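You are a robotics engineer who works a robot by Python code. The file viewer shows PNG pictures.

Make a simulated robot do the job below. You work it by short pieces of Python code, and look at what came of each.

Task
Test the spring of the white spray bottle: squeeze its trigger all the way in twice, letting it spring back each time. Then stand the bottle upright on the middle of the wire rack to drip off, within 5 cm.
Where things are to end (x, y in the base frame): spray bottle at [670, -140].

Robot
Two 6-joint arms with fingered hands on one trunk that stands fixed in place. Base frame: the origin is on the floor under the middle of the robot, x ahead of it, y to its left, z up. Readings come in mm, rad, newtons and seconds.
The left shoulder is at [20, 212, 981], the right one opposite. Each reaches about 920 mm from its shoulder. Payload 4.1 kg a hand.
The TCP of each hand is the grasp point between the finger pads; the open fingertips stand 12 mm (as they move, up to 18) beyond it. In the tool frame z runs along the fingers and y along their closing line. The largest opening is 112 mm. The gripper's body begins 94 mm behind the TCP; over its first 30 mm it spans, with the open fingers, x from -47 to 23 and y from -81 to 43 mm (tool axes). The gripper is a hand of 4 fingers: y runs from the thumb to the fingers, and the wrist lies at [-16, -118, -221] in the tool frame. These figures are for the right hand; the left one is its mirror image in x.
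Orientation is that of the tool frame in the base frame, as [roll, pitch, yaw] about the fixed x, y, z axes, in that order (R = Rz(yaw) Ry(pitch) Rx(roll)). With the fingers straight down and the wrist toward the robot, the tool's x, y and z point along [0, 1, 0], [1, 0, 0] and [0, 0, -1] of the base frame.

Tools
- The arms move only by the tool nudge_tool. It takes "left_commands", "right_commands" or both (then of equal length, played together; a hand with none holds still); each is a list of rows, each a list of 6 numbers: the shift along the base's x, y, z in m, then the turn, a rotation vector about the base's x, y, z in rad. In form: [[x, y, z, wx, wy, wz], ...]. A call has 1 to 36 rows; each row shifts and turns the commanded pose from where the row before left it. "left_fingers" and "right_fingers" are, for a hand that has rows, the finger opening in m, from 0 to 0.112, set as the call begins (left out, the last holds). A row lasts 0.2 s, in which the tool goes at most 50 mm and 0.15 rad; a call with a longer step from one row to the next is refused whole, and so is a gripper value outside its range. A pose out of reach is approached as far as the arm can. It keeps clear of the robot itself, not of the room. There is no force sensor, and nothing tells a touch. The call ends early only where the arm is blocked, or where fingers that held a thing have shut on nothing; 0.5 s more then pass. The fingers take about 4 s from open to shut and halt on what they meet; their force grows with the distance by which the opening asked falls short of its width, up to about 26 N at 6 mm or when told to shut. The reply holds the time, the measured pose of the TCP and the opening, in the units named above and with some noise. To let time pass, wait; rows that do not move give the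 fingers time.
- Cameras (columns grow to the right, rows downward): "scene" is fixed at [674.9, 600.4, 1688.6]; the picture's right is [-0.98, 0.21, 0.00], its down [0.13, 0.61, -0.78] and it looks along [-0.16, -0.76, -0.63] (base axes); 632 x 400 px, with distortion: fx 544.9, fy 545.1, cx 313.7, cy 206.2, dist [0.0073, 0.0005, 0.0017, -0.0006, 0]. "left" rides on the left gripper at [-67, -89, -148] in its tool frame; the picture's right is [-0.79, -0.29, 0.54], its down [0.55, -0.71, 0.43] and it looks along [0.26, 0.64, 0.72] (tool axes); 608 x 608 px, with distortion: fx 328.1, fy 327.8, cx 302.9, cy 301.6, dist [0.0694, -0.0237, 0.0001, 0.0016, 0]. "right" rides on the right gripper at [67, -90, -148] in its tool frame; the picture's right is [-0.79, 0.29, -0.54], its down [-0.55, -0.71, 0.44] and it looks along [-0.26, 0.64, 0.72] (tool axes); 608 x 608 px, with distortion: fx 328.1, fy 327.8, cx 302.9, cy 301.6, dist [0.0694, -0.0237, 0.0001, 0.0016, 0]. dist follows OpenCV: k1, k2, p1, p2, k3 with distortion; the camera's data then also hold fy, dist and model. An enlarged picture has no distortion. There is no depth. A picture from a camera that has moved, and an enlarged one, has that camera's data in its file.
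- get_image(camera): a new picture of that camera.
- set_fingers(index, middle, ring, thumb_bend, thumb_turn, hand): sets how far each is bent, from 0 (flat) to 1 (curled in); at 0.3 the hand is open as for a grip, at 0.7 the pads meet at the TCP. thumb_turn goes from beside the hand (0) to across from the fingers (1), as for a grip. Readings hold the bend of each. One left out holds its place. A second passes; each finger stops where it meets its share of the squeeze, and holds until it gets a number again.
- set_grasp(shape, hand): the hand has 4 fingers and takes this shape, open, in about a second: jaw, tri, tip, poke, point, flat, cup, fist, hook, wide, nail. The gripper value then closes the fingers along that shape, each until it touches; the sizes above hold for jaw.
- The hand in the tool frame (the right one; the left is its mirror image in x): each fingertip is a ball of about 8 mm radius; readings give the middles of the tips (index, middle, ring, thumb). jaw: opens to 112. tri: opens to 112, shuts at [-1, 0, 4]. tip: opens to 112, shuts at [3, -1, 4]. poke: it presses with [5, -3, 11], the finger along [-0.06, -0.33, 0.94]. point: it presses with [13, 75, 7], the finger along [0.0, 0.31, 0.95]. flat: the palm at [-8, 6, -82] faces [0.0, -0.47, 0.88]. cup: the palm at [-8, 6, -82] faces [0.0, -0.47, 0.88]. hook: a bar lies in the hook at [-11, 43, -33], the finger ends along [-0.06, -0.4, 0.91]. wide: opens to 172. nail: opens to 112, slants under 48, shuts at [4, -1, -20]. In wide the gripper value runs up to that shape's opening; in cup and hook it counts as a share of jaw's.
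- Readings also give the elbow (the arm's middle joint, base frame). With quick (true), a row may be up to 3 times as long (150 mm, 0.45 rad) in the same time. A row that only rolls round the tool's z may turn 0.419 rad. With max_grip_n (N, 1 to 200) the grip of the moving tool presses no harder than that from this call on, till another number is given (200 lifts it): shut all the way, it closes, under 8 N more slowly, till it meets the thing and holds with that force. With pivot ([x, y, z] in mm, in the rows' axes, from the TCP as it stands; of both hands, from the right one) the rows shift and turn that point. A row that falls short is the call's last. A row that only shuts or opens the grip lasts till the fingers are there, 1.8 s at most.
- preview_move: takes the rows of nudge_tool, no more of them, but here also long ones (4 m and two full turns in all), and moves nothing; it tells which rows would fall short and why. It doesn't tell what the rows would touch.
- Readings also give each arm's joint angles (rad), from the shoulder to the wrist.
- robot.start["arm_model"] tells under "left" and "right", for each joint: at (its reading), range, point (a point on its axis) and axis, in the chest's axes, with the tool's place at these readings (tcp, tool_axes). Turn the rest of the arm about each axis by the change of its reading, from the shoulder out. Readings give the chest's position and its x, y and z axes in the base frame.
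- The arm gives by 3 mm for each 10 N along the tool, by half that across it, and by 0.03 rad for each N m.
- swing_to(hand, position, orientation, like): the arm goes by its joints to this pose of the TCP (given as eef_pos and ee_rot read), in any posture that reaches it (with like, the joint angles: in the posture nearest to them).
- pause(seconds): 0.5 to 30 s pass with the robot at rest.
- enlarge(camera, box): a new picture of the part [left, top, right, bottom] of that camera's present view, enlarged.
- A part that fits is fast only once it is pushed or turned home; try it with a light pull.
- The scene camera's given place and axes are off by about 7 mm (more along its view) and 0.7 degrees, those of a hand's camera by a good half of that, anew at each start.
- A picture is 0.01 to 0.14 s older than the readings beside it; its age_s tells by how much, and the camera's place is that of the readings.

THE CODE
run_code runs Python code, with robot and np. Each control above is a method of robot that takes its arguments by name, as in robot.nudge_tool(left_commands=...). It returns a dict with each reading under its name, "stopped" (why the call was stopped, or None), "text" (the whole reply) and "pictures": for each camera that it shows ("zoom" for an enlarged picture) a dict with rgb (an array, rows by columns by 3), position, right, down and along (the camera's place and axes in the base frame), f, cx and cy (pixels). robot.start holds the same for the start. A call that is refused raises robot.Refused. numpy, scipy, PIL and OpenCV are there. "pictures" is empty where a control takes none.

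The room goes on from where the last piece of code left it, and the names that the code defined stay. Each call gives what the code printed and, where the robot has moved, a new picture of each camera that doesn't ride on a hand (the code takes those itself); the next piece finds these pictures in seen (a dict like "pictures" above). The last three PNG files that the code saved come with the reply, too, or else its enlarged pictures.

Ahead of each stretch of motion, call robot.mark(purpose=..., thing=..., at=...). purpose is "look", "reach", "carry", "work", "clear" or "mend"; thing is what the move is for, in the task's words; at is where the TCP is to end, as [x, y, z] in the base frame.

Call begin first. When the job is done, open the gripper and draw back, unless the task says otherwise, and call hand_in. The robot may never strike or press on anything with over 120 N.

Request:
begin()

```text
The code runs in /workdir/runs/start0.
t: 0.0
left_eef_pos: [439.9, 226.7, 1200.3]
left_ee_rot: [3.139, 0.001, 1.571]
left_finger_gap: 111.7
left_shape: jaw
left_bend: [0.3, 0.3, 0.3, 0.3, 0.97]
left_fingertips: [[-12.5, 63.7, 3.7], [11.4, 64.5, 3.8], [33.8, 63.4, -0.5], [0.1, -64.6, 1.8]]
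left_joint angles: [-0.538, -0.003, 0.0, 1.648, -0.646, 1.122, 0.595]
left_elbow: [50.3, 324.5, 1337.9]
right_eef_pos: [359.9, -156.2, 1256.0]
right_ee_rot: [-3.141, 0.0, 1.571]
right_finger_gap: 111.4
right_shape: jaw
right_bend: [0.3, 0.3, 0.3, 0.3, 0.97]
right_fingertips: [[12.9, 63.9, 4.1], [-10.7, 63.5, 4.0], [-34.1, 64.5, -0.4], [0.0, -64.1, 2.2]]
right_joint angles: [-0.908, -0.045, 0.0, 1.609, -0.707, 1.422, 0.841]
right_elbow: [30.7, -324.9, 1337.7]
chest position: [-0.1, 0.0, 981.3]
chest axes: [[1.0, 0.0, 0.0], [0.0, 1.0, 0.0], [0.0, 0.0, 1.0]]
at 0 s; pictures: scene
```

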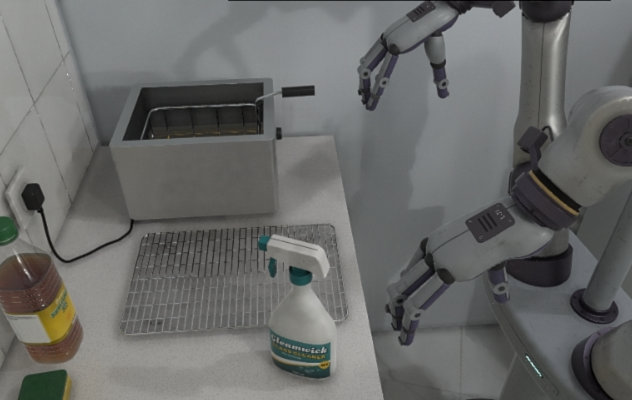

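```python
from PIL import Image
import json
print({k:v for k,v in robot.start.items() if k not in('pictures','text')})
p=robot.start['pictures']['scene']
print({k:v for k,v in p.items() if k!='rgb'})
z=robot.enlarge(camera='scene',box=[220,215,380,395])
print({k:v for k,v in z['pictures']['zoom'].items() if k!='rgb'})
Image.fromarray(z['pictures']['zoom']['rgb']).save('z.png')
L=robot.get_image(camera='left');R=robot.get_image(camera='right')
Image.fromarray(L['pictures']['left']['rgb']).save('l.png')
Image.fromarray(R['pictures']['right']['rgb']).save('r.png')
print({k:v for k,v in L['pictures']['left'].items() if k!='rgb'})
print({k:v for k,v in R['pictures']['right'].items() if k!='rgb'})
```

```text
{'stopped': None, 't': 0.0, 'left_eef_pos': [439.9, 226.7, 1200.3], 'left_ee_rot': [3.139, 0.001, 1.571], 'left_finger_gap': 111.7, 'left_shape': 'jaw', 'left_bend': [0.3, 0.3, 0.3, 0.3, 0.97], 'left_fingertips': [[-12.5, 63.7, 3.7], [11.4, 64.5, 3.8], [33.8, 63.4, -0.5], [0.1, -64.6, 1.8]], 'left_joint angles': [-0.538, -0.003, 0.0, 1.648, -0.646, 1.122, 0.595], 'left_elbow': [50.3, 324.5, 1337.9], 'right_eef_pos': [359.9, -156.2, 1256.0], 'right_ee_rot': [-3.141, 0.0, 1.571], 'right_finger_gap': 111.4, 'right_shape': 'jaw', 'right_bend': [0.3, 0.3, 0.3, 0.3, 0.97], 'right_fingertips': [[12.9, 63.9, 4.1], [-10.7, 63.5, 4.0], [-34.1, 64.5, -0.4], [0.0, -64.1, 2.2]], 'right_joint angles': [-0.908, -0.045, 0.0, 1.609, -0.707, 1.422, 0.841], 'right_elbow': [30.7, -324.9, 1337.7], 'chest position': [-0.1, 0.0, 981.3], 'chest axes': [[1.0, 0.0, 0.0], [0.0, 1.0, 0.0], [0.0, 0.0, 1.0]], 'arm_model': {'left': {'at': [-0.53704, -0.00297, 0.0, 1.64811, -0.64647, 1.12277, 0.59481], 'range': [[-2.25147, 2.25147], [-1.46608, 2.05949], [0.0, 0.0], [0.03491, 2.56563], [-2.86234, 2.86234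], [-2.00713, 2.00713], [-3.00197, 3.00197]], 'point': [[20.0, 156.6, -151.4], [20.0, 211.9, 0.0], [19.7, 250.4, 104.8], [50.3, 322.7, 355.9], [129.6, 288.4, 399.9], [321.2, 243.9, 441.0], [363.4, 243.9, 385.2]], 'axis': [[0.0, 0.3429, 0.9394], [0.5115, 0.8072, -0.2946], [0.0, 0.0, 0.0], [0.5115, 0.8072, -0.2946], [-0.8569, 0.5047, -0.105], [0.4468, 0.8287, 0.337], [-0.603, 0.0007, 0.7978]], 'slides': [False, False, False, False, False, False, False], 'tcp': [439.7, 227.2, 219.8], 'tool_axes': [[-0.0003, 1.0, -0.0011], [1.0, 0.0003, 0.0014], [0.0014, -0.0011, -1.0]]}, 'right': {'at': [-0.90775, -0.04608, 0.0, 1.60867, -0.70756, 1.42175, 0.8416], 'range': [[-2.25147, 2.25147], [-1.46608, 2.05949], [0.0, 0.0], [0.03491, 2.56563], [-2.86234, 2.86234], [-2.00713, 2.00713], [-3.00197, 3.00197]], 'point': [[20.0, -156.6, -151.4], [20.0, -211.9, 0.0], [16.8, -254.0, 103.4], [31.8, -325.8, 356.0], [86.9, -272.2, 415.0], [241.7, -173.1, 496.2], [283.8, -173.1, 440.3]], 'axis': [[0.0, 0.3429, -0.9394], [-0.7881, 0.5783, 0.2111], [0.0, 0.0, 0.0], [-0.7881, 0.5783, 0.2111], [0.6156, 0.7375, 0.2779], [-0.5956, 0.6663, -0.4487], [0.6018, 0.0, -0.7987]], 'slides': [False, False, False, False, False, False, False], 'tcp': [359.9, -156.6, 274.8], 'tool_axes': [[0.0, 1.0, 0.0], [1.0, 0.0, -0.0001], [-0.0001, 0.0, -1.0]]}}}
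{'position': array([ 674.9,  600.4, 1688.6]), 'right': array([-0.9786,  0.2055,  0.    ]), 'down': array([ 0.1291,  0.6146, -0.7782]), 'along': array([-0.16  , -0.7616, -0.628 ]), 'f': 544.9, 'cx': 313.7, 'cy': 206.2, 'fy': 545.1, 'dist': array([ 0.0073,  0.0005,  0.0017, -0.0006,  0.    ]), 'model': 'radial', 'age_s': 0.047}
{'position': array([ 674.9,  600.4, 1688.6]), 'right': array([-0.9786,  0.2055,  0.    ]), 'down': array([ 0.1291,  0.6146, -0.7782]), 'along': array([-0.16  , -0.7616, -0.628 ]), 'f': 1201.7, 'cx': 346.1, 'cy': -19.3, 'age_s': 0.047}
{'position': array([ 350.7,  161.5, 1348.3]), 'right': array([-0.2853, -0.793 , -0.5384]), 'down': array([-0.7095,  0.5523, -0.4376]), 'along': array([ 0.6444,  0.2571, -0.7202]), 'f': 328.1, 'cx': 302.9, 'cy': 301.6, 'fy': 327.8, 'dist': array([ 0.0694, -0.0237,  0.0001,  0.0016,  0.    ]), 'model': 'radial', 'age_s': 0.014}
{'position': array([ 270.1,  -90.5, 1404. ]), 'right': array([ 0.2865, -0.7918,  0.5394]), 'down': array([-0.7096, -0.5536, -0.4357]), 'along': array([ 0.6437, -0.2579, -0.7205]), 'f': 328.1, 'cx': 302.9, 'cy': 301.6, 'fy': 327.8, 'dist': array([ 0.0694, -0.0237,  0.0001,  0.0016,  0.    ]), 'model': 'radial', 'age_s': 0.029}
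at 0 s; pictures: z.png, l.png, r.png
```

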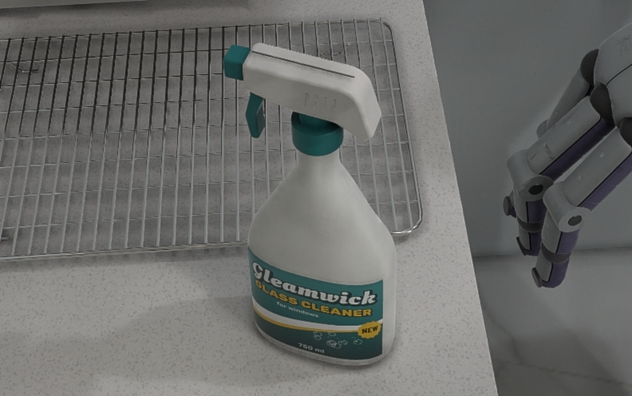

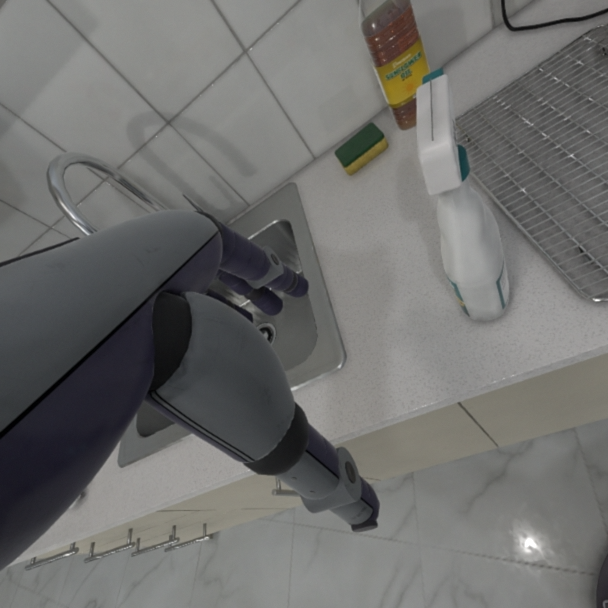

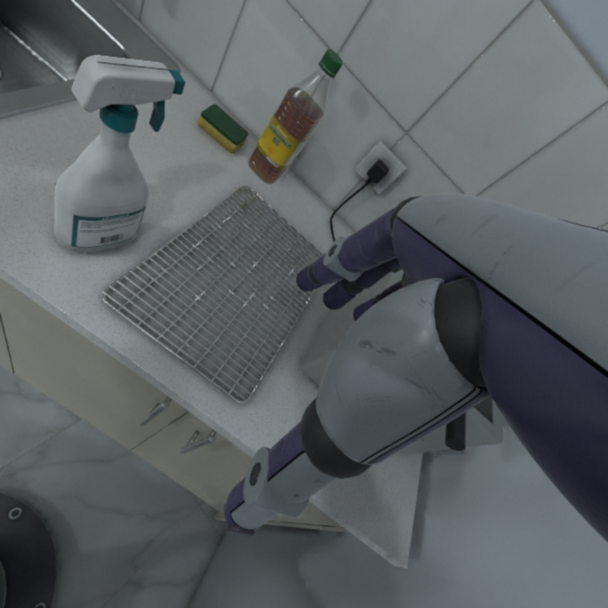

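```python
def zoom(cam,box,name):
    z=robot.enlarge(camera=cam,box=box)['pictures']['zoom']
    Image.fromarray(z['rgb']).save(name)
    print(name,z['rgb'].shape,{k:v for k,v in z.items() if k in('f','cx','cy','position')})
    return z
zs=zoom('scene',[245,222,345,302],'zs.png')
zl=zoom('left',[380,60,520,220],'zl.png')
zr=zoom('right',[65,35,195,165],'zr.png')
S0=robot.start['pictures']['scene'];L0=L['pictures']['left'];R0=R['pictures']['right']
```

```text
zs.png (396, 632, 3) {'position': array([ 674.9,  600.4, 1688.6]), 'f': 2701.2, 'cx': 408.6, 'cy': -78.5}
zl.png (608, 608, 3) {'position': array([ 350.7,  161.5, 1348.3]), 'f': 1287.2, 'cx': -255.3, 'cy': 919.1}
zr.png (608, 608, 3) {'position': array([ 270.1,  -90.5, 1404. ]), 'f': 1580.6, 'cx': 1111.0, 'cy': 1242.9}
at 0 s; pictures: zs.png, zl.png, zr.png
```

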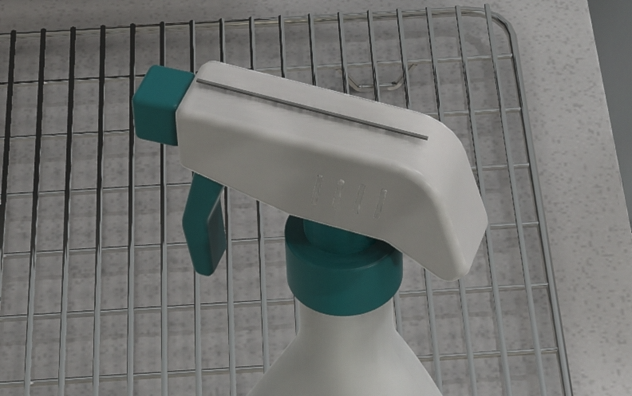

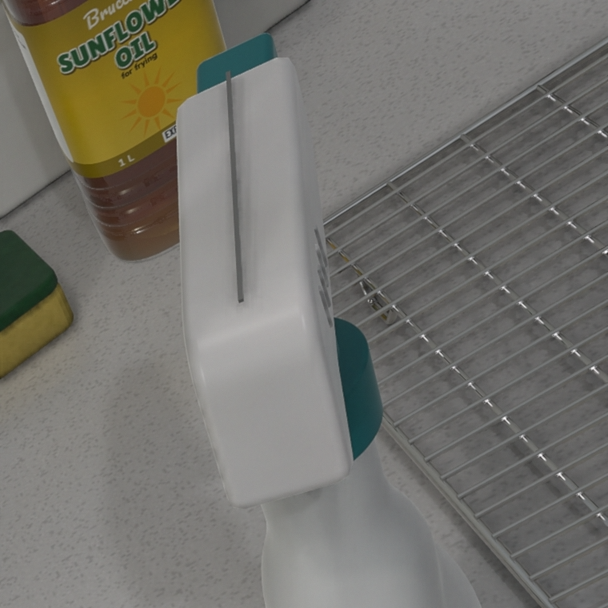

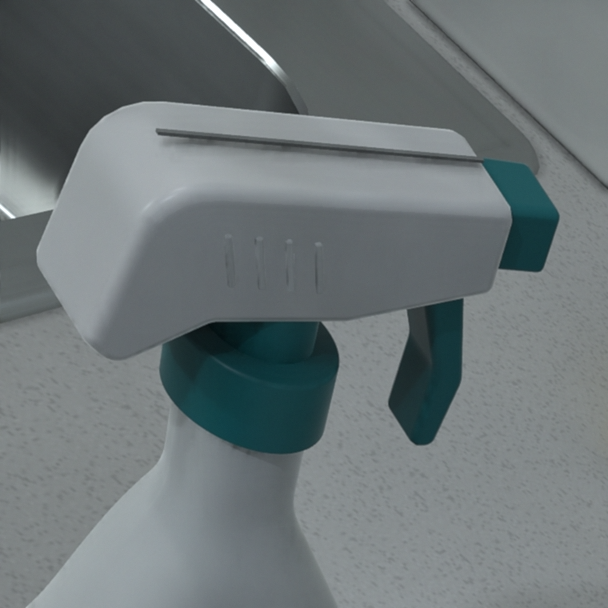

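```python
import cv2
def ray(p,u,v):
    f=p['f'];fy=p.get('fy',f)
    if 'dist' in p and p['dist'] is not None:
        K=np.array([[f,0,p['cx']],[0,fy,p['cy']],[0,0,1]])
        x,y=cv2.undistortPoints(np.array([[[u,v]]],float),K,np.array(p['dist'],float))[0,0]
    else: x,y=(u-p['cx'])/f,(v-p['cy'])/fy
    d=np.array(p['along'])+x*np.array(p['right'])+y*np.array(p['down'])
    return np.array(p['position'],float),d/np.linalg.norm(d)
def tri(*obs):
    A=np.zeros((3,3));b=np.zeros(3);rs=[]
    for p,u,v in obs:
        o,d=ray(p,u,v);M=np.eye(3)-np.outer(d,d);A+=M;b+=M@o;rs.append((o,d))
    X=np.linalg.solve(A,b)
    return X.round(1),[round(float(np.linalg.norm(np.cross(X-o,d))),1) for o,d in rs]
def proj(p,X):
    X=np.atleast_2d(X)-np.array(p['position'])
    c=np.stack([X@p['right'],X@p['down'],X@p['along']],1)
    f=p['f'];fy=p.get('fy',f)
    K=np.array([[f,0,p['cx']],[0,fy,p['cy']],[0,0,1]])
    D=np.array(p['dist'],float) if 'dist' in p else np.zeros(5)
    return cv2.projectPoints(c,np.zeros(3),np.zeros(3),K,D)[0][:,0]
def onz(p,u,v,z):
    o,d=ray(p,u,v);return o+d*(z-o[2])/d[2]
print('seam rear',tri((zs,427,138),(zl,241,301),(zr,157,131)), tri((zl,241,301),(zr,157,131)))
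print('seam front',tri((zs,197,80),(zl,228,72),(zr,483,160)), tri((zl,228,72),(zr,483,160)))
print('trig tip',tri((zs,205,274),(zr,422,443)))
# rack corners
print(tri((S0,347,319),(R0,103,296),(L0,596,300)))
print(tri((S0,123,333),(R0,245,186),(L0,603,27)))
print(tri((S0,332,226),(R0,242,403)))
zs2=zoom('scene',[110,210,370,380],'zs2.png')
zr2=zoom('right',[35,40,255,260],'zr2.png')
zl2=zoom('left',[340,60,608,328],'zl2.png')
```

```text
seam rear (array([ 557.8,   87.3, 1184.3]), [5.6, 4.6, 2.8]) (array([ 554.1,   89. , 1184.5]), [2.3, 2.3])
seam front (array([ 615.9,   55. , 1186.8]), [5.6, 5.1, 2.9]) (array([ 612.1,   56.9, 1186.5]), [2.8, 2.8])
trig tip (array([ 619. ,   53.7, 1114. ]), [2.1, 2.1])
(array([490.4,  11.1, 937.5]), [2.6, 2.0, 2.3])
(array([800.8, -86.3, 984.1]), [93.6, 42.6, 122.8])
(array([ 456.8, -231.8,  938.1]), [5.1, 5.1])
zs2.png (396, 632, 3) {'position': array([ 674.9,  600.4, 1688.6]), 'f': 1271.2, 'cx': 487.4, 'cy': -8.6}
zr2.png (608, 608, 3) {'position': array([ 270.1,  -90.5, 1404. ]), 'f': 935.9, 'cx': 741.0, 'cy': 722.9}
zl2.png (608, 608, 3) {'position': array([ 350.7,  161.5, 1348.3]), 'f': 764.0, 'cx': -77.8, 'cy': 546.5}
at 0 s; pictures: zs2.png, zr2.png, zl2.png
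```

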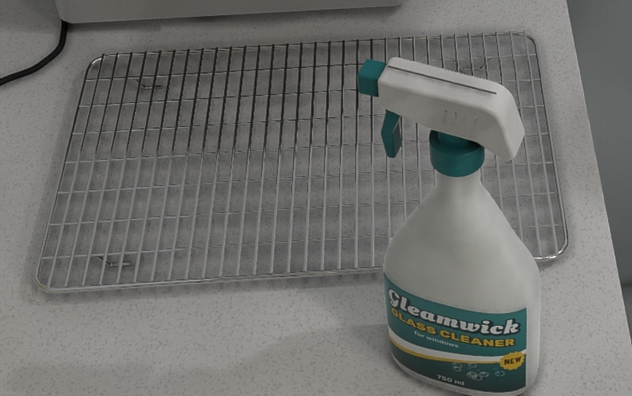

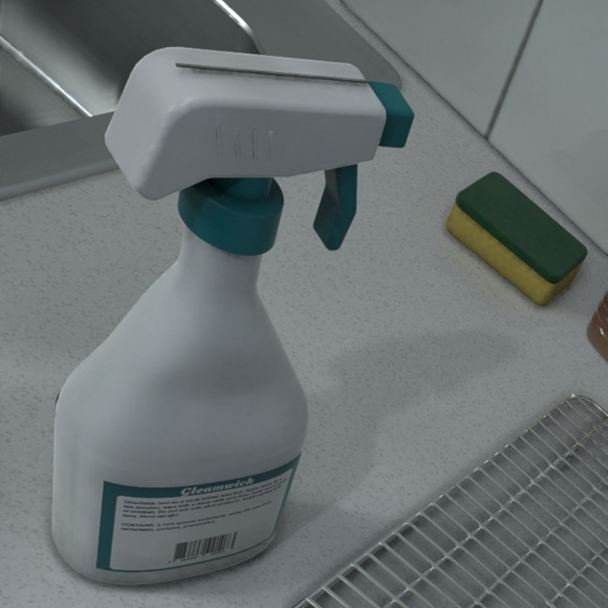

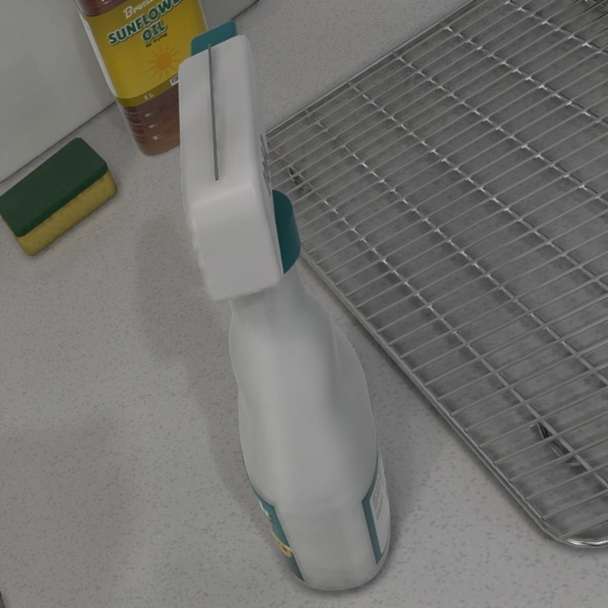

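```python
a1=zoom('scene',[0,170,200,400],'a1.png')
a2=zoom('right',[180,20,430,270],'a2.png')
a3=zoom('left',[300,0,608,200],'a3.png')
```

```text
a1.png (396, 632, 3) {'position': array([ 674.9,  600.4, 1688.6]), 'f': 939.9, 'cx': 568.0, 'cy': 62.7}
a2.png (608, 608, 3) {'position': array([ 270.1,  -90.5, 1404. ]), 'f': 806.0, 'cx': 299.4, 'cy': 676.4}
a3.png (608, 608, 3) {'position': array([ 350.7,  161.5, 1348.3]), 'f': 677.2, 'cx': 6.5, 'cy': 609.8}
at 0 s; pictures: a1.png, a2.png, a3.png
```

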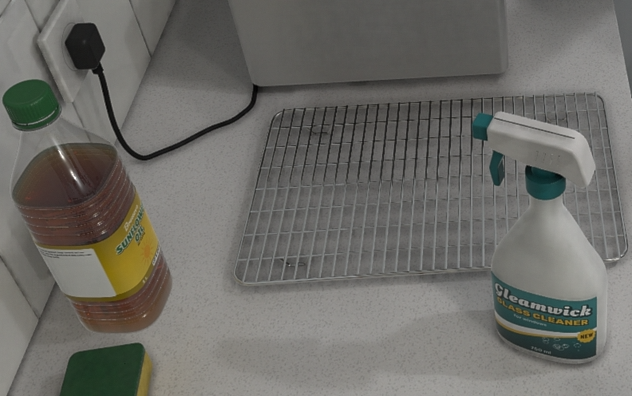

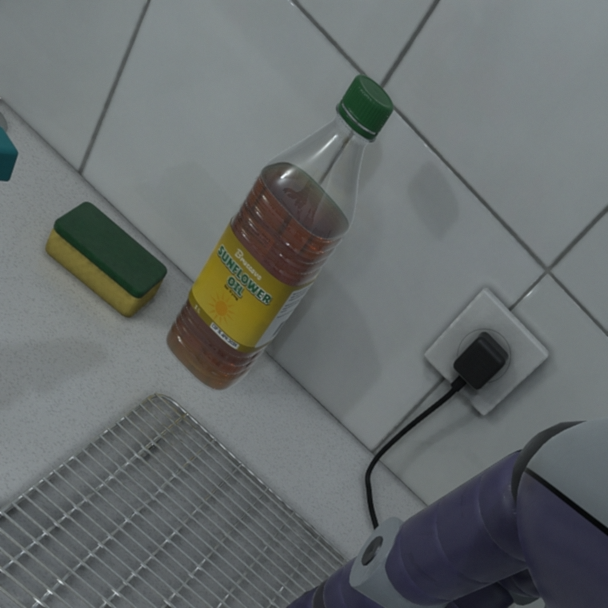

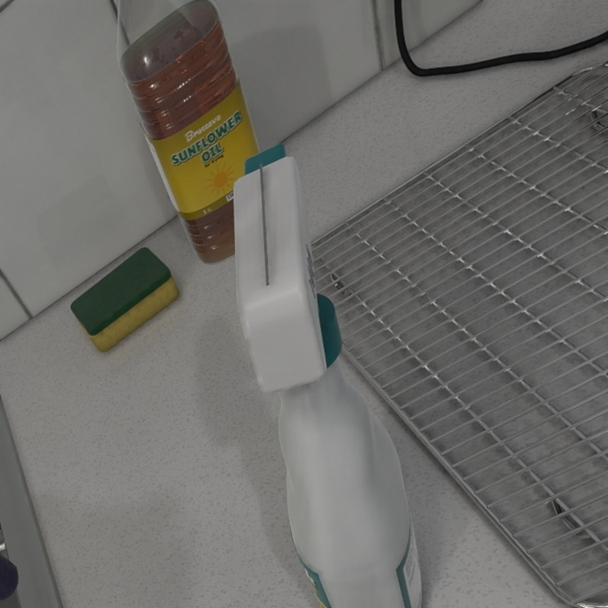

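```python
b1=zoom('scene',[340,0,480,120],'b1.png')
b2=zoom('scene',[370,220,530,360],'b2.png')
b3=zoom('right',[280,190,440,350],'b3.png')
```

```text
b1.png (396, 632, 3) {'position': array([ 674.9,  600.4, 1688.6]), 'f': 1797.1, 'cx': -1.7, 'cy': 680.1}
b2.png (396, 632, 3) {'position': array([ 674.9,  600.4, 1688.6]), 'f': 1542.7, 'cx': -69.7, 'cy': -38.7}
b3.png (608, 608, 3) {'position': array([ 270.1,  -90.5, 1404. ]), 'f': 1252.6, 'cx': 89.4, 'cy': 423.3}
at 0 s; pictures: b1.png, b2.png, b3.png
```

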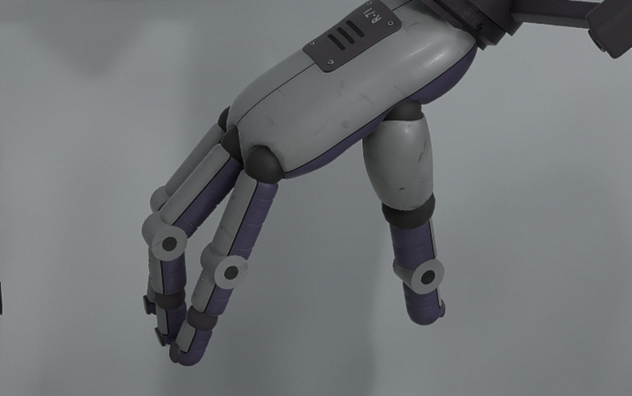

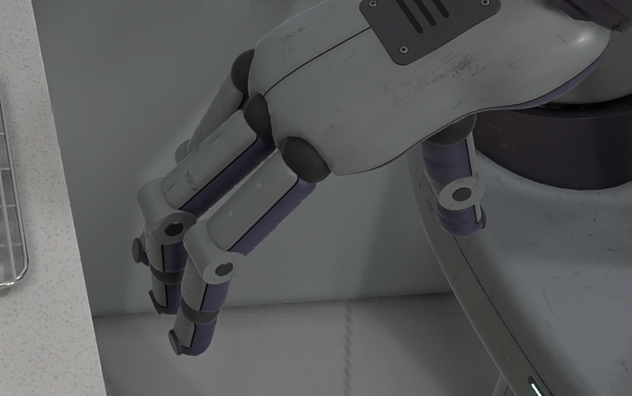

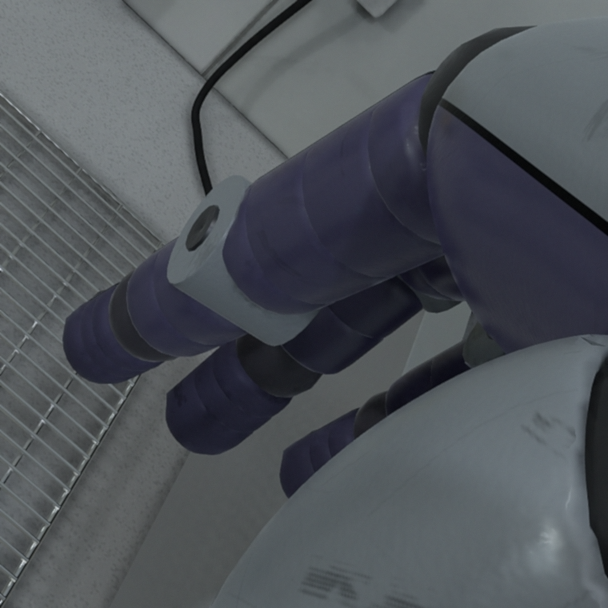

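```python
from scipy.spatial.transform import Rotation as Rot
from scipy.optimize import least_squares
st=robot.start
def Rof(rpy): return Rot.from_euler('xyz',rpy).as_matrix()
def tipw(st,h,i): return np.array(st[h+'_eef_pos'])+Rof(st[h+'_ee_rot'])@np.array(st[h+'_fingertips'][i])
for p in (S0,zs,zs2,a1,b1,b2): p['cam']=0
for p in (L0,zl,zl2,a3): p['cam']=1
for p in (R0,zr,zr2,a2,b3): p['cam']=2
def corr(p,C):
    c=C[p['cam']];A=np.stack([p['right'],p['down'],p['along']],1)
    q=dict(p);q['position']=np.array(p['position'])+A@c[:3]
    B=A@Rot.from_rotvec(c[3:]).as_matrix();q['right'],q['down'],q['along']=B.T
    return q
OBS={'seamr':[(zs,427,138),(zl,241,301),(zr,157,131)],
'seamf':[(zs,197,80),(zl,228,72),(zr,483,160)],
'trig':[(zs,205,273),(zr,422,442)],
'cap':[(a1,28,94),(a2,373,92)],
'sun':[(a2,221,307),(zl,151,101)],
'rFL':[(a1,238,281),(a2,158,395)],
'rNL':[(zs2,563,255),(R0,103,296),(zl2,570,543)],
'rNR':[(zs2,531,35),(R0,242,403)],
'sp1':[(a1,143,345),(a2,137,296),(a3,172,275)],
'sp2':[(a1,72,353),(a2,166,269),(a3,145,248)],
'sp3':[(a2,54,224),(a3,92,334)],
'sp4':[(a2,87,202),(a3,71,305)],
'plug':[(a1,98,68),(a2,459,384)],
'g1':[(a2,81,173),(a3,30,318)],
'g3':[(a2,374,450),(a3,383,70)]}
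KN=[(b1,190,350,tipw(st,'right',0)),(b1,424,308,tipw(st,'right',3)),(b2,193,337,tipw(st,'left',2)),(b2,463,217,tipw(st,'left',3)),
(b3,107,340,tipw(st,'right',0)),(b3,212,408,tipw(st,'right',1))]
def BA():
    names=list(OBS)
    x0=np.concatenate([np.zeros(18)]+[tri(*OBS[n])[0] for n in names])
    sig=np.array([[5,5,7,.008,.008,.008],[2.5,2.5,3.5,.0045,.0045,.0045],[2.5,2.5,3.5,.0045,.0045,.0045]])
    def res(x):
        C=x[:18].reshape(3,6);r=list((C/sig).ravel())
        for i,n in enumerate(names):
            X=x[18+3*i:21+3*i]
            for p,u,v in OBS[n]:
                r+=list((proj(corr(p,C),X)[0]-[u,v])/(max(1.5,p['f']*0.0015)))
        for p,u,v,X in KN:
            d=np.linalg.norm(X-p['position'])
            r+=list((proj(corr(p,C),X)[0]-[u,v])/(p['f']*1.5/d))
        return np.array(r)
    s=least_squares(res,x0,loss='soft_l1',x_scale='jac')
    C=s.x[:18].reshape(3,6)
    print(C.round(4),np.abs(s.fun).max())
    for n in names: print(n,tri(*[(corr(p,C),u,v) for p,u,v in OBS[n]]))
    for p,u,v,X in KN: print((proj(corr(p,C),X)[0]-[u,v]).round(1),(proj(p,X)[0]-[u,v]).round(1))
    return C,{n:s.x[18+3*i:21+3*i] for i,n in enumerate(names)}
np.set_printoptions(suppress=True,linewidth=150)
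C,P=BA()
```

```text
[[-0.823   1.161   9.4457 -0.009   0.0006  0.006 ]
 [-2.2873 -0.7352 -3.2311  0.001   0.0028 -0.0014]
 [ 0.44    1.3749  9.2167 -0.0007  0.0009  0.0013]] 2.633351161944841
seamr (array([ 562.1,   85.3, 1178.6]), [0.4, 0.3, 0.3])
seamf (array([ 619.3,   52.8, 1181.9]), [0.1, 0.1, 0.2])
trig (array([ 621.8,   51.4, 1106.1]), [1.2, 1.2])
cap (array([ 981.7,  -52.6, 1185. ]), [0.3, 0.3])
sun (array([944.7, -43.4, 989.8]), [0.3, 0.3])
rFL (array([874.2, -42.7, 926. ]), [0.8, 0.8])
rNL (array([495.7,   8.7, 925.9]), [1.4, 0.8, 1.2])
rNR (array([ 459.4, -233.6,  928.3]), [1.1, 1.1])
sp1 (array([951.7,  24. , 939.4]), [0.5, 0.4, 0.4])
sp2 (array([1011.8,   22.5,  943.2]), [0.8, 0.5, 0.5])
sp3 (array([956.2, 114.4, 940.3]), [0.5, 0.5])
sp4 (array([1016.7,  112.5,  942.2]), [0.6, 0.6])
plug (array([1002.3, -257.2, 1050.4]), [0.9, 0.9])
g1 (array([1106.3,  153.4,  908.5]), [0.5, 0.5])
g3 (array([1041.3, -250.2,  912.9]), [1.0, 1.0])
[-1.1  1.4] [-2.2 24.8]
[3.5 0. ] [-0.1 25.2]
[-0.2 -2.3] [-7.3 10.8]
[-1.8  0.9] [-11.4  17.1]
[ 0.7 -5.5] [3.6 6.9]
[2.  4.9] [ 0.5 13.9]
at 0 s; pictures: none, as the robot has not moved
```

```python
n=P['seamf']-P['seamr'];n[2]=0;n/=np.linalg.norm(n);m=np.cross([0,0,1],n)
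print(n,m,np.degrees(np.arctan2(n[1],n[0])))
O=P['seamr'].copy();O[2]=0
def onplane(p,u,v,off=0):
    o,d=ray(corr(p,C),u,v);t=((O+off*m-o)@m)/(d@m);X=o+t*d
    return np.array([(X-O)@n,X[2]]).round(1)
# collar: fit vertical cylinder using rims
def circ(c,r,z,N=360):
    t=np.linspace(0,2*np.pi,N);return np.stack([c[0]+r*np.cos(t),c[1]+r*np.sin(t),np.full(N,z)],1)
rimb=[(zr,160,380),(zr,175,405),(zr,210,432),(zr,250,450),(zr,285,454),(zr,310,449),(zr,321,437),(zs,288,285),(zs,300,303),(zs,320,313),(zs,345,316),(zs,375,310),(zs,394,297),(zs,401,283)]
rimt=[(zr,163,346),(zr,339,360),(zr,334,340),(zr,322,324),(zs,285,233),(zs,290,217),(zs,403,255)]
def rs(x):
    r=[]
    for lst,z in((rimb,x[3]),(rimt[1:6],x[4])):
        for p,u,v in lst:
            q=proj(corr(p,C),circ(x[:2],x[2],z,3000));r.append(np.min(np.linalg.norm(q-[u,v],axis=1)))
    return r
s=least_squares(rs,[578,76,19,1112,1130]);print(s.x.round(1),np.round(s.fun,1))
AX=np.array([s.x[0],s.x[1],0]);print('axis rel',(AX-O)@n,(AX-O)@m)
O=O+n*((AX-O)@n)
print('trigger near side (zr) ')
for off in(-6,):
  for uv in[(463,298),(461,380),(432,442),(412,440),(433,365),(425,305)]: print(uv,onplane(zr,*uv,off))
print('far side')
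for uv in[(407,310),(410,335),(388,403)]: print(uv,onplane(zr,*uv,6))
print('scene near side')
for uv in[(193,175),(183,222),(196,271),(209,273),(208,218),(222,187)]: print(uv,onplane(zs,*uv,6))
print('scene far',onplane(zs,226,245,-6),onplane(zs,221,200,-6))
print('shroud')
print(tri((corr(zl,C),235,503),(corr(zr,C),37,255),(corr(zs,C),455,279)),tri((corr(zl,C),350,470),(corr(zr,C),108,357),(corr(zs,C),487,222)))
for uv in[(108,357),(130,357),(215,321),(340,319),(490,291),(511,215),(160,215)]: print(uv,onplane(zr,*uv,-14))
print('nozzle',[onplane(zr,*uv,-9) for uv in[(500,268),(542,270),(559,213)]])
print('body silhouette')
for uv in[(184,228),(181,256),(165,275),(135,305),(105,345),(65,385),(55,420),(52,540),(261,256),(257,290),(268,320),(290,360),(305,400),(308,430),(278,535)]: print(uv,onplane(zr2,*uv))
for uv in[(437,175),(437,187),(418,210),(390,245),(384,270),(481,175),(481,184),(500,210),(530,255),(540,275)]: print(uv,onplane(zs2,*uv))
```

```text
[ 0.87023031 -0.49264511  0.        ] [ 0.49264511  0.87023031 -0.        ] -29.514585449207512
[ 583.6   73.4   16.5 1118.9 1136.1] [1.2 0.5 0.7 0.4 0.1 0.9 0.8 0.6 0.8 0.3 1.2 0.6 0.  0.9 0.5 0.5 0.  0.1 0.6]
axis rel 24.87867602081936 0.303479549821111
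trigger near side (zr) 
(463, 298) [  40.7 1153.1]
(461, 380) [  46.1 1130.9]
(432, 442) [  43.2 1112.4]
(412, 440) [  37.9 1113. ]
(433, 365) [  37.9 1134.8]
(425, 305) [  32.1 1150.7]
far side
(407, 310) [  37.  1138.9]
(410, 335) [  39.3 1132.2]
(388, 403) [  38.2 1112.5]
scene near side
(193, 175) [  42.  1151.2]
(183, 222) [  46.2 1131.3]
(196, 271) [  43.4 1112.1]
(209, 273) [  39.4 1112.6]
(208, 218) [  38.4 1135.3]
(222, 187) [  33.5 1149. ]
scene far [  38.6 1112.3] [  39.2 1130.6]
shroud
(array([ 557.2,  101.6, 1140.3]), [1.0, 1.2, 1.0]) (array([ 545.5,   81. , 1139.5]), [0.6, 1.0, 1.1])
(108, 357) [ -36.9 1141. ]
(130, 357) [ -32.8 1141.2]
(215, 321) [ -17.5 1150.6]
(340, 319) [   8.  1152.7]
(490, 291) [  40.4 1162. ]
(511, 215) [  40.1 1180.7]
(160, 215) [ -30.3 1172.8]
nozzle [array([  45.2, 1163.9]), array([  55.6, 1164.3]), array([  55.4, 1178.6])]
body silhouette
(184, 228) [ -15.8 1115.9]
(181, 256) [ -15.5 1102.9]
(165, 275) [ -20.4 1093.7]
(135, 305) [ -30.1 1079. ]
(105, 345) [ -39.7 1058.5]
(65, 385) [ -53.3 1037.6]
(55, 420) [ -56.7 1017.2]
(52, 540) [-57.1 930.7]
(261, 256) [  15.2 1102.7]
(257, 290) [  16.6 1084.9]
(268, 320) [  24.3 1067.5]
(290, 360) [  39.4 1041.4]
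(305, 400) [  53.  1011.9]
(308, 430) [ 59.8 987.8]
(278, 535) [ 61.6 892.3]
(437, 175) [  13.8 1098.3]
(437, 187) [  14.2 1087.3]
(418, 210) [  27.8 1061.1]
(390, 245) [  49.2 1018.9]
(384, 270) [ 55.1 990.5]
(481, 175) [ -14.6 1107.5]
(481, 184) [ -14.6 1099.5]
(500, 210) [ -26.7 1079.7]
(530, 255) [ -46.6 1043.7]
(540, 275) [ -53.5 1026.3]
at 0 s; pictures: none, as the robot has not moved
```

```python
Sc=corr(S0,C);Rc=corr(R0,C);Lc=corr(L0,C)
fb=[onz(Sc,133,220,920),onz(Sc,276,212,920)];print(np.round(fb))
for zt in(1100,1120,1140): print(zt,np.round([onz(Sc,*uv,zt) for uv in[(109,145),(275,139),(272,78),(133,83)]]).tolist())
print('handle',tri((Sc,314,90),(Rc,456,447)))
print('counter edge',np.round([onz(Sc,333,137,910),onz(Sc,382,399,910)]))
am=st['arm_model']['right'];CH=np.array([0,0,981.3])
def FK(q):
    Rm=np.eye(3);t=np.zeros(3);pts=[]
    for i in range(7):
        a=np.array(am['axis'][i]);p=np.array(am['point'][i]);pts.append(Rm@p+t+CH)
        if np.linalg.norm(a)<.5: continue
        Ri=Rot.from_rotvec(a/np.linalg.norm(a)*(q[i]-am['at'][i])).as_matrix()
        t=t+Rm@(p-Ri@p);Rm=Rm@Ri
    return Rm@np.array(am['tcp'])+t+CH,Rm@np.array(am['tool_axes']).T,np.array(pts)
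def IK(p,Rt,q0):
    idx=[0,1,3,4,5,6]
    def f(x):
        q=np.zeros(7);q[idx]=x;a,B,_=FK(q)
        return np.concatenate([a-p,200*Rot.from_matrix(B@Rt.T).as_rotvec()])
    s=least_squares(f,np.array(q0)[idx]);q=np.zeros(7);q[idx]=s.x;return q,np.abs(s.fun).max()
def Rgrip(yaw,roll,pitch=0):
    nn=np.array([np.cos(yaw),np.sin(yaw),0]);mm=np.cross([0,0,1],nn)
    B=np.stack([[0,0,1],nn,mm],1)
    return Rot.from_rotvec(-nn*pitch).as_matrix()@Rot.from_rotvec(-mm*roll).as_matrix()@B
yaw0=np.arctan2(n[1],n[0])
Rg=Rgrip(yaw0,np.radians(10));print(Rg.round(3))
p0=np.array(st['right_eef_pos']);R0m=Rof(st['right_ee_rot'])
pg=AX+[0,0,1103];pp=pg-75*m+5*n
q=np.array(st['right_joint angles'])
w=Rot.from_matrix(Rg@R0m.T).as_rotvec()
for s_ in np.linspace(0,1,6):
    q,e=IK(p0+(pp-p0)*s_,Rot.from_rotvec(w*s_).as_matrix()@R0m,q);print(q.round(2),round(e,2),FK(q)[2][[3,5,6]].round().tolist())
q,e=IK(pg,Rg,q);print('grip',q.round(2),e,FK(q)[2][[3,5,6]].round().tolist())
for dy in(0,-15,-25):
    q2,e=IK(np.array([670,-140,1122]),Rgrip(yaw0+np.radians(dy),np.radians(10)),q);print(dy,q2.round(2),round(e,2),FK(q2)[2][[3,5,6]].round().tolist())
print(robot.preview_move(right_commands=[list((pp-p0)/1000)+list(w),list((pg-pp)/1000)+[0,0,0]])['text'])
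```

```text
[[ 870. -351.  920.]
 [ 567. -311.  920.]]
1100 [[879.0, -369.0, 1100.0], [559.0, -320.0, 1100.0], [524.0, -586.0, 1100.0], [844.0, -630.0, 1100.0]]
1120 [[872.0, -336.0, 1120.0], [563.0, -289.0, 1120.0], [530.0, -545.0, 1120.0], [838.0, -588.0, 1120.0]]
1140 [[865.0, -303.0, 1140.0], [567.0, -257.0, 1140.0], [535.0, -505.0, 1140.0], [832.0, -546.0, 1140.0]]
handle (array([ 456.5, -428.1, 1139.8]), [1.0, 1.0])
counter edge [[ 371. -595.  910.]
 [ 476.  159.  910.]]
[[-0.151  0.857  0.493]
 [ 0.086 -0.485  0.87 ]
 [ 0.985  0.174 -0.   ]]
[-0.91 -0.05  0.    1.61 -0.71  1.42  0.84] 0.0 [[32.0, -326.0, 1337.0], [242.0, -173.0, 1477.0], [284.0, -173.0, 1422.0]]
[-0.78 -0.11  0.    1.84 -0.68  0.99  1.06] 0.0 [[16.0, -344.0, 1331.0], [255.0, -196.0, 1420.0], [303.0, -182.0, 1371.0]]
[-0.62 -0.13  0.    2.11 -0.86  0.47  1.42] 0.0 [[10.0, -347.0, 1330.0], [270.0, -206.0, 1344.0], [324.0, -183.0, 1306.0]]
[-0.27 -0.02  0.    2.04 -3.98  0.01  4.59] 10.24 [[49.0, -332.0, 1334.0], [277.0, -187.0, 1248.0], [338.0, -160.0, 1226.0]]
[-0.13  0.19  0.    2.21 -3.62  0.6   4.35] 0.0 [[126.0, -321.0, 1323.0], [312.0, -176.0, 1162.0], [374.0, -144.0, 1153.0]]
[-0.14  0.51  0.    2.25 -3.46  1.17  4.37] 0.0 [[232.0, -289.0, 1279.0], [343.0, -131.0, 1066.0], [407.0, -103.0, 1074.0]]
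grip [-0.29  0.64  0.    2.09 -3.3   1.13  4.32] 3.382183422218077e-12 [[262.0, -240.0, 1265.0], [376.0, -63.0, 1066.0], [439.0, -35.0, 1074.0]]
0 [ 0.15  0.55  0.    1.68 -3.99  0.81  4.9 ] 0.0 [[242.0, -346.0, 1251.0], [462.0, -277.0, 1085.0], [526.0, -248.0, 1093.0]]
-15 [ 0.07  0.52  0.    1.92 -3.46  0.94  4.43] 0.0 [[237.0, -331.0, 1262.0], [434.0, -218.0, 1085.0], [503.0, -207.0, 1093.0]]
-25 [-0.02  0.54  0.    2.03 -3.14  1.1   4.22] 0.0 [[242.0, -312.0, 1265.0], [424.0, -176.0, 1085.0], [493.0, -177.0, 1093.0]]
right hand would fall short: row 1, 2 (row 1: the arm can't take that pose from this posture; short by 147.0 mm and 0.803 rad; another posture of the arm reaches the last pose)
right fingertips at the last pose, as now bent (base frame): [[638.0, 47.0, 1125.0], [642.0, 44.0, 1103.0], [644.0, 39.0, 1080.0], [530.0, 106.0, 1091.0]]
at 0 s; pictures: scene
```

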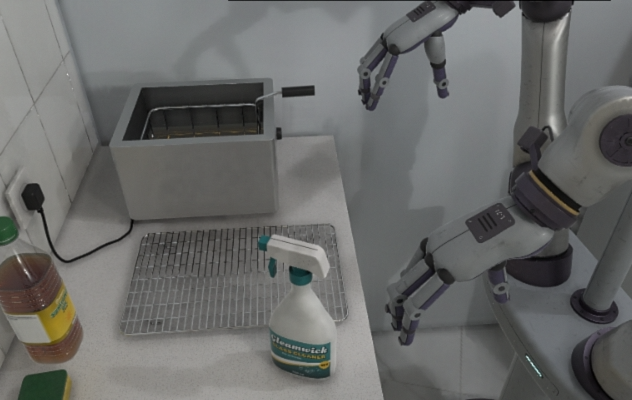

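```python
q0=np.array(st['right_joint angles'])
pp=pg-85*m+4*n
qp,e=IK(pp,Rg,[-0.14,0.51,0,2.2,-0.3,-1.17,1.2]);print(pp,qp.round(2),e)
qg,e=IK(pg,Rg,qp);print(qg.round(2),e,FK(qg)[2][[3,5,6]].round().tolist())
for dy in(0,-15,-25):
    q2,e=IK(np.array([670,-140,1122]),Rgrip(yaw0+np.radians(dy),np.radians(10)),qg);print(dy,q2.round(2),round(e,2),FK(q2)[2][[3,5,6]].round().tolist())
for s_ in np.linspace(0,1,11):
    a,B,pts=FK(q0+(qp-q0)*s_);print(a.round(),(a+B@[-11,75,10]).round(),(a+B@[0,-70,10]).round(),(a+B@[67,-90,-148]).round(),pts[3].round())
print(Rot.from_matrix(Rg).as_euler('xyz'))
```

```text
[ 545.17241804   -2.55491331 1103.        ] [-0.49  0.49  0.    2.33  0.06 -1.21  1.09] 1.1368683772161603e-13
[-0.6   0.64  0.    2.08  0.19 -1.12  1.03] 1.3386625141720288e-11 [[229.0, -172.0, 1289.0], [376.0, -63.0, 1066.0], [439.0, -35.0, 1074.0]]
0 [-0.07  0.52  0.    1.96 -0.45 -0.93  1.38] 0.0 [[237.0, -302.0, 1272.0], [462.0, -277.0, 1085.0], [526.0, -248.0, 1093.0]]
-15 [-0.22  0.52  0.    1.98  0.05 -0.98  1.06] 0.0 [[231.0, -272.0, 1284.0], [434.0, -218.0, 1085.0], [503.0, -207.0, 1093.0]]
-25 [-0.31  0.54  0.    1.95  0.34 -1.06  0.88] 0.0 [[233.0, -250.0, 1287.0], [424.0, -176.0, 1085.0], [493.0, -177.0, 1093.0]]
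[ 360. -156. 1256.] [ 435. -167. 1246.] [ 290. -156. 1246.] [ 270.  -89. 1404.] [  32. -325. 1337.]
[ 390.  -93. 1228.] [ 466.  -96. 1219.] [ 321.  -99. 1216.] [ 292.  -55. 1381.] [  46. -311. 1341.]
[ 412.  -36. 1202.] [ 488.  -32. 1193.] [ 344.  -44. 1188.] [ 311.  -28. 1357.] [  60. -298. 1343.]
[ 430.   14. 1179.] [ 506.   22. 1172.] [ 362.    5. 1164.] [ 328.   -8. 1333.] [  76. -285. 1344.]
[ 446.   53. 1161.] [ 522.   63. 1156.] [ 378.   46. 1145.] [ 345.    3. 1309.] [  93. -273. 1343.]
[ 463.   79. 1148.] [ 538.   88. 1144.] [ 394.   77. 1131.] [ 360.    6. 1284.] [ 110. -263. 1341.]
[ 481.   91. 1137.] [ 557.   97. 1135.] [ 412.   96. 1121.] [ 374.    0. 1259.] [ 128. -253. 1337.]
[ 501.   88. 1129.] [ 577.   88. 1128.] [ 433.  102. 1113.] [ 385.  -12. 1233.] [ 147. -245. 1332.]
[ 520.   71. 1121.] [ 596.   63. 1121.] [ 455.   94. 1106.] [ 391.  -31. 1206.] [ 165. -238. 1325.]
[ 536.   40. 1112.] [ 610.   22. 1113.] [ 475.   73. 1099.] [ 392.  -55. 1180.] [ 184. -232. 1317.]
[ 545.   -3. 1103.] [ 616.  -31. 1105.] [ 490.   40. 1091.] [ 385.  -82. 1153.] [ 203. -228. 1307.]
[ 1.57079633 -1.3962634   2.62646596]
at 0 s; pictures: none, as the robot has not moved
```

```python
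def IKpos(p,qw,qi):
    def f(x):
        q=np.array([x[0],x[1],0,x[2],*qw]);return FK(q)[0]-p
    s=least_squares(f,[qi[0],qi[1],qi[3]]);x=s.x
    return np.array([x[0],x[1],0,x[2],*qw])
def Jac(q):
    a,B,_=FK(q);J=[]
    for i in[0,1,3,4,5,6]:
        d=np.array(q,float);d[i]+=1e-5;a2,B2,_=FK(d)
        J.append(np.concatenate([(a2-a)/1000,Rot.from_matrix(B2@B.T).as_rotvec()])/1e-5)
    return np.array(J).T
def rows_of(poses):
    return [[float(v) for v in np.concatenate([(b[0]-a[0])/1000,Rot.from_matrix(b[1]@a[1].T).as_rotvec()])] for a,b in zip(poses[:-1],poses[1:])]
qa=np.array(am['at']);pS=np.array([360,-156.4,1256.]);RS=Rof([np.pi,0,np.pi/2])
pp=pg-70*m+4*n
qp,e=IK(pp,Rg,qp)
N=20;poses=[(pS,RS)];q=qa
for k in range(1,N+1):
    u=k/N;s_=0.5*u+0.5*(3*u*u-2*u**3)
    p=pS+(pp-pS)*s_+np.array([0.3,-1,0])*25*np.sin(np.pi*s_**1.5)
    q=IKpos(p,(qa+(qp-qa)*s_)[4:],q);a,B,pts=FK(q);B=Rot.from_matrix(B).as_matrix()
    poses.append((a,B));print(q.round(2),a.round(),(a+B@[-11,75,10]).round(),pts[5].round(),round(np.linalg.det(Jac(q)),4))
poses[-1]=(pp,Rg)
rows=rows_of(poses);print(np.round([[np.linalg.norm(r[:3]),np.linalg.norm(r[3:])] for r in rows],3).T)
print(robot.preview_move(right_commands=rows)['text'])
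```

```text
[-0.88 -0.06  0.    1.64 -0.68  1.35  0.85] [ 366. -152. 1252.] [ 441. -162. 1242.] [ 244. -182. 1470.] 0.0297
[-0.85 -0.08  0.    1.68 -0.66  1.25  0.86] [ 373. -147. 1246.] [ 448. -155. 1238.] [ 247. -192. 1459.] 0.0286
[-0.81 -0.11  0.    1.72 -0.62  1.15  0.87] [ 381. -141. 1240.] [ 457. -149. 1233.] [ 251. -203. 1446.] 0.0271
[-0.76 -0.12  0.    1.77 -0.59  1.02  0.88] [ 391. -136. 1233.] [ 467. -142. 1227.] [ 256. -215. 1430.] 0.025
[-0.7  -0.14  0.    1.83 -0.55  0.89  0.89] [ 401. -130. 1225.] [ 477. -136. 1220.] [ 262. -226. 1411.] 0.0225
[-0.64 -0.15  0.    1.89 -0.5   0.75  0.9 ] [ 413. -123. 1217.] [ 489. -130. 1212.] [ 269. -236. 1390.] 0.0195
[-0.59 -0.15  0.    1.95 -0.46  0.59  0.92] [ 425. -117. 1208.] [ 501. -124. 1204.] [ 276. -244. 1366.] 0.016
[-0.53 -0.14  0.    2.01 -0.41  0.44  0.93] [ 437. -110. 1198.] [ 513. -119. 1196.] [ 283. -249. 1340.] 0.012
[-0.48 -0.12  0.    2.07 -0.36  0.28  0.95] [ 450. -103. 1189.] [ 526. -113. 1187.] [ 289. -252. 1312.] 0.0077
[-0.45 -0.09  0.    2.13 -0.31  0.11  0.96] [ 463.  -95. 1179.] [ 538. -107. 1178.] [ 296. -252. 1284.] 0.0031
[-0.42 -0.05  0.    2.18 -0.26 -0.05  0.98] [ 476.  -87. 1170.] [ 551. -101. 1168.] [ 303. -248. 1256.] -0.0015
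[-0.4  -0.    0.    2.23 -0.21 -0.21  0.99] [ 488.  -77. 1161.] [ 562.  -93. 1159.] [ 309. -241. 1228.] -0.006
[-0.4   0.05  0.    2.26 -0.16 -0.37  1.01] [ 499.  -67. 1151.] [ 573.  -84. 1150.] [ 315. -231. 1201.] -0.0102
[-0.4   0.12  0.    2.29 -0.12 -0.52  1.02] [ 510.  -55. 1142.] [ 584.  -74. 1141.] [ 321. -218. 1176.] -0.0141
[-0.42  0.19  0.    2.31 -0.07 -0.67  1.03] [ 519.  -43. 1134.] [ 593.  -64. 1133.] [ 326. -203. 1153.] -0.0176
[-0.44  0.26  0.    2.32 -0.03 -0.8   1.05] [ 528.  -31. 1126.] [ 601.  -53. 1125.] [ 331. -186. 1131.] -0.0207
[-0.46  0.34  0.    2.32  0.   -0.92  1.06] [ 536.  -19. 1119.] [ 608.  -43. 1119.] [ 335. -170. 1112.] -0.0233
[-0.48  0.4   0.    2.31  0.04 -1.03  1.07] [ 542.   -7. 1113.] [ 614.  -33. 1113.] [ 339. -154. 1094.] -0.0257
[-0.49  0.47  0.    2.3   0.06 -1.12  1.08] [ 548.    2. 1107.] [ 619.  -25. 1109.] [ 342. -139. 1079.] -0.0276
[-0.51  0.52  0.    2.29  0.09 -1.2   1.08] [ 553.   10. 1103.] [ 623.  -18. 1105.] [ 345. -126. 1066.] -0.0292
[[0.008 0.01  0.012 0.013 0.014 0.016 0.016 0.017 0.017 0.018 0.018 0.018 0.018 0.018 0.018 0.017 0.016 0.015 0.013 0.01 ]
 [0.057 0.07  0.079 0.088 0.094 0.1   0.104 0.107 0.108 0.107 0.104 0.099 0.092 0.084 0.075 0.067 0.06  0.053 0.046 0.039]]
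every row is in reach
right fingertips at the last pose, as now bent (base frame): [[607.0, -16.0, 1125.0], [611.0, -18.0, 1103.0], [612.0, -24.0, 1080.0], [499.0, 43.0, 1092.0]]
at 0 s; pictures: scene
```

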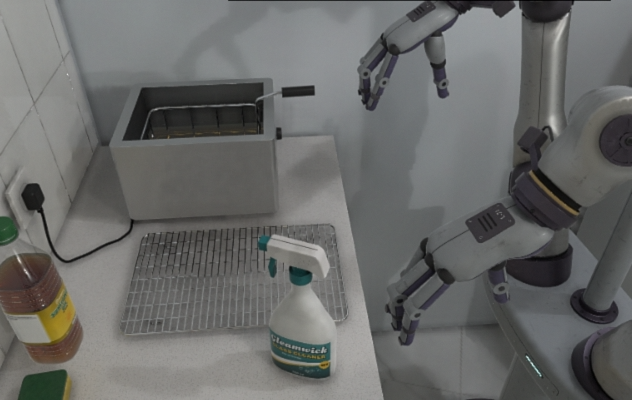

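```python
robot.mark(purpose='reach',thing='white spray bottle',at=[float(v) for v in pg])
r=robot.nudge_tool(right_commands=rows)
print(r['text'])
cmd=(pp.copy(),Rg.copy())
g=robot.get_image(camera='right');R1=g['pictures']['right'];R1['cam']=2
Image.fromarray(R1['rgb']).save('r1.png')
c=proj(corr(R1,C),AX+[0,0,1130]+10*n)[0];print(c)
c1=zoom('right',[int(c[0]-100),int(c[1]-100),int(c[0]+100),int(c[1]+100)],'c1.png');c1['cam']=2
c2=zoom('scene',[235,195,395,325],'c2.png');c2['cam']=0
st1=r
```

```text
t: 4.5
left_eef_pos: [439.8, 226.6, 1200.3]
left_ee_rot: [3.139, -0.001, 1.571]
left_finger_gap: 111.7
left_shape: jaw
left_bend: [0.3, 0.3, 0.3, 0.3, 0.97]
left_fingertips: [[-12.5, 63.7, 3.7], [11.4, 64.5, 3.8], [33.8, 63.4, -0.5], [0.1, -64.6, 1.8]]
left_joint angles: [-0.538, -0.003, 0.0, 1.649, -0.648, 1.122, 0.595]
left_elbow: [50.3, 324.5, 1337.9]
right_eef_pos: [554.9, 9.8, 1103.3]
right_ee_rot: [1.569, -1.393, 2.627]
right_finger_gap: 111.6
right_shape: jaw
right_bend: [0.3, 0.3, 0.3, 0.3, 0.97]
right_fingertips: [[12.9, 63.9, 4.1], [-10.7, 63.5, 4.0], [-34.1, 64.5, -0.4], [0.0, -64.1, 2.2]]
right_joint angles: [-0.506, 0.518, 0.0, 2.29, 0.084, -1.203, 1.084]
right_elbow: [209.6, -218.9, 1301.4]
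right joints allow a turn about the tool's z of: [0.873, -4.712]
chest position: [-0.1, 0.0, 981.3]
chest axes: [[1.0, 0.0, 0.0], [0.0, 1.0, 0.0], [0.0, 0.0, 1.0]]
[218.18032478 371.0310866 ]
c1.png (608, 608, 3) {'position': array([ 393.1,  -70.9, 1153.3]), 'f': 1010.8, 'cx': 560.7, 'cy': 94.3}
c2.png (396, 632, 3) {'position': array([ 674.9,  600.4, 1688.6]), 'f': 1661.2, 'cx': 311.8, 'cy': 34.1}
at 4 s; pictures: scene, r1.png, c1.png, c2.png
```

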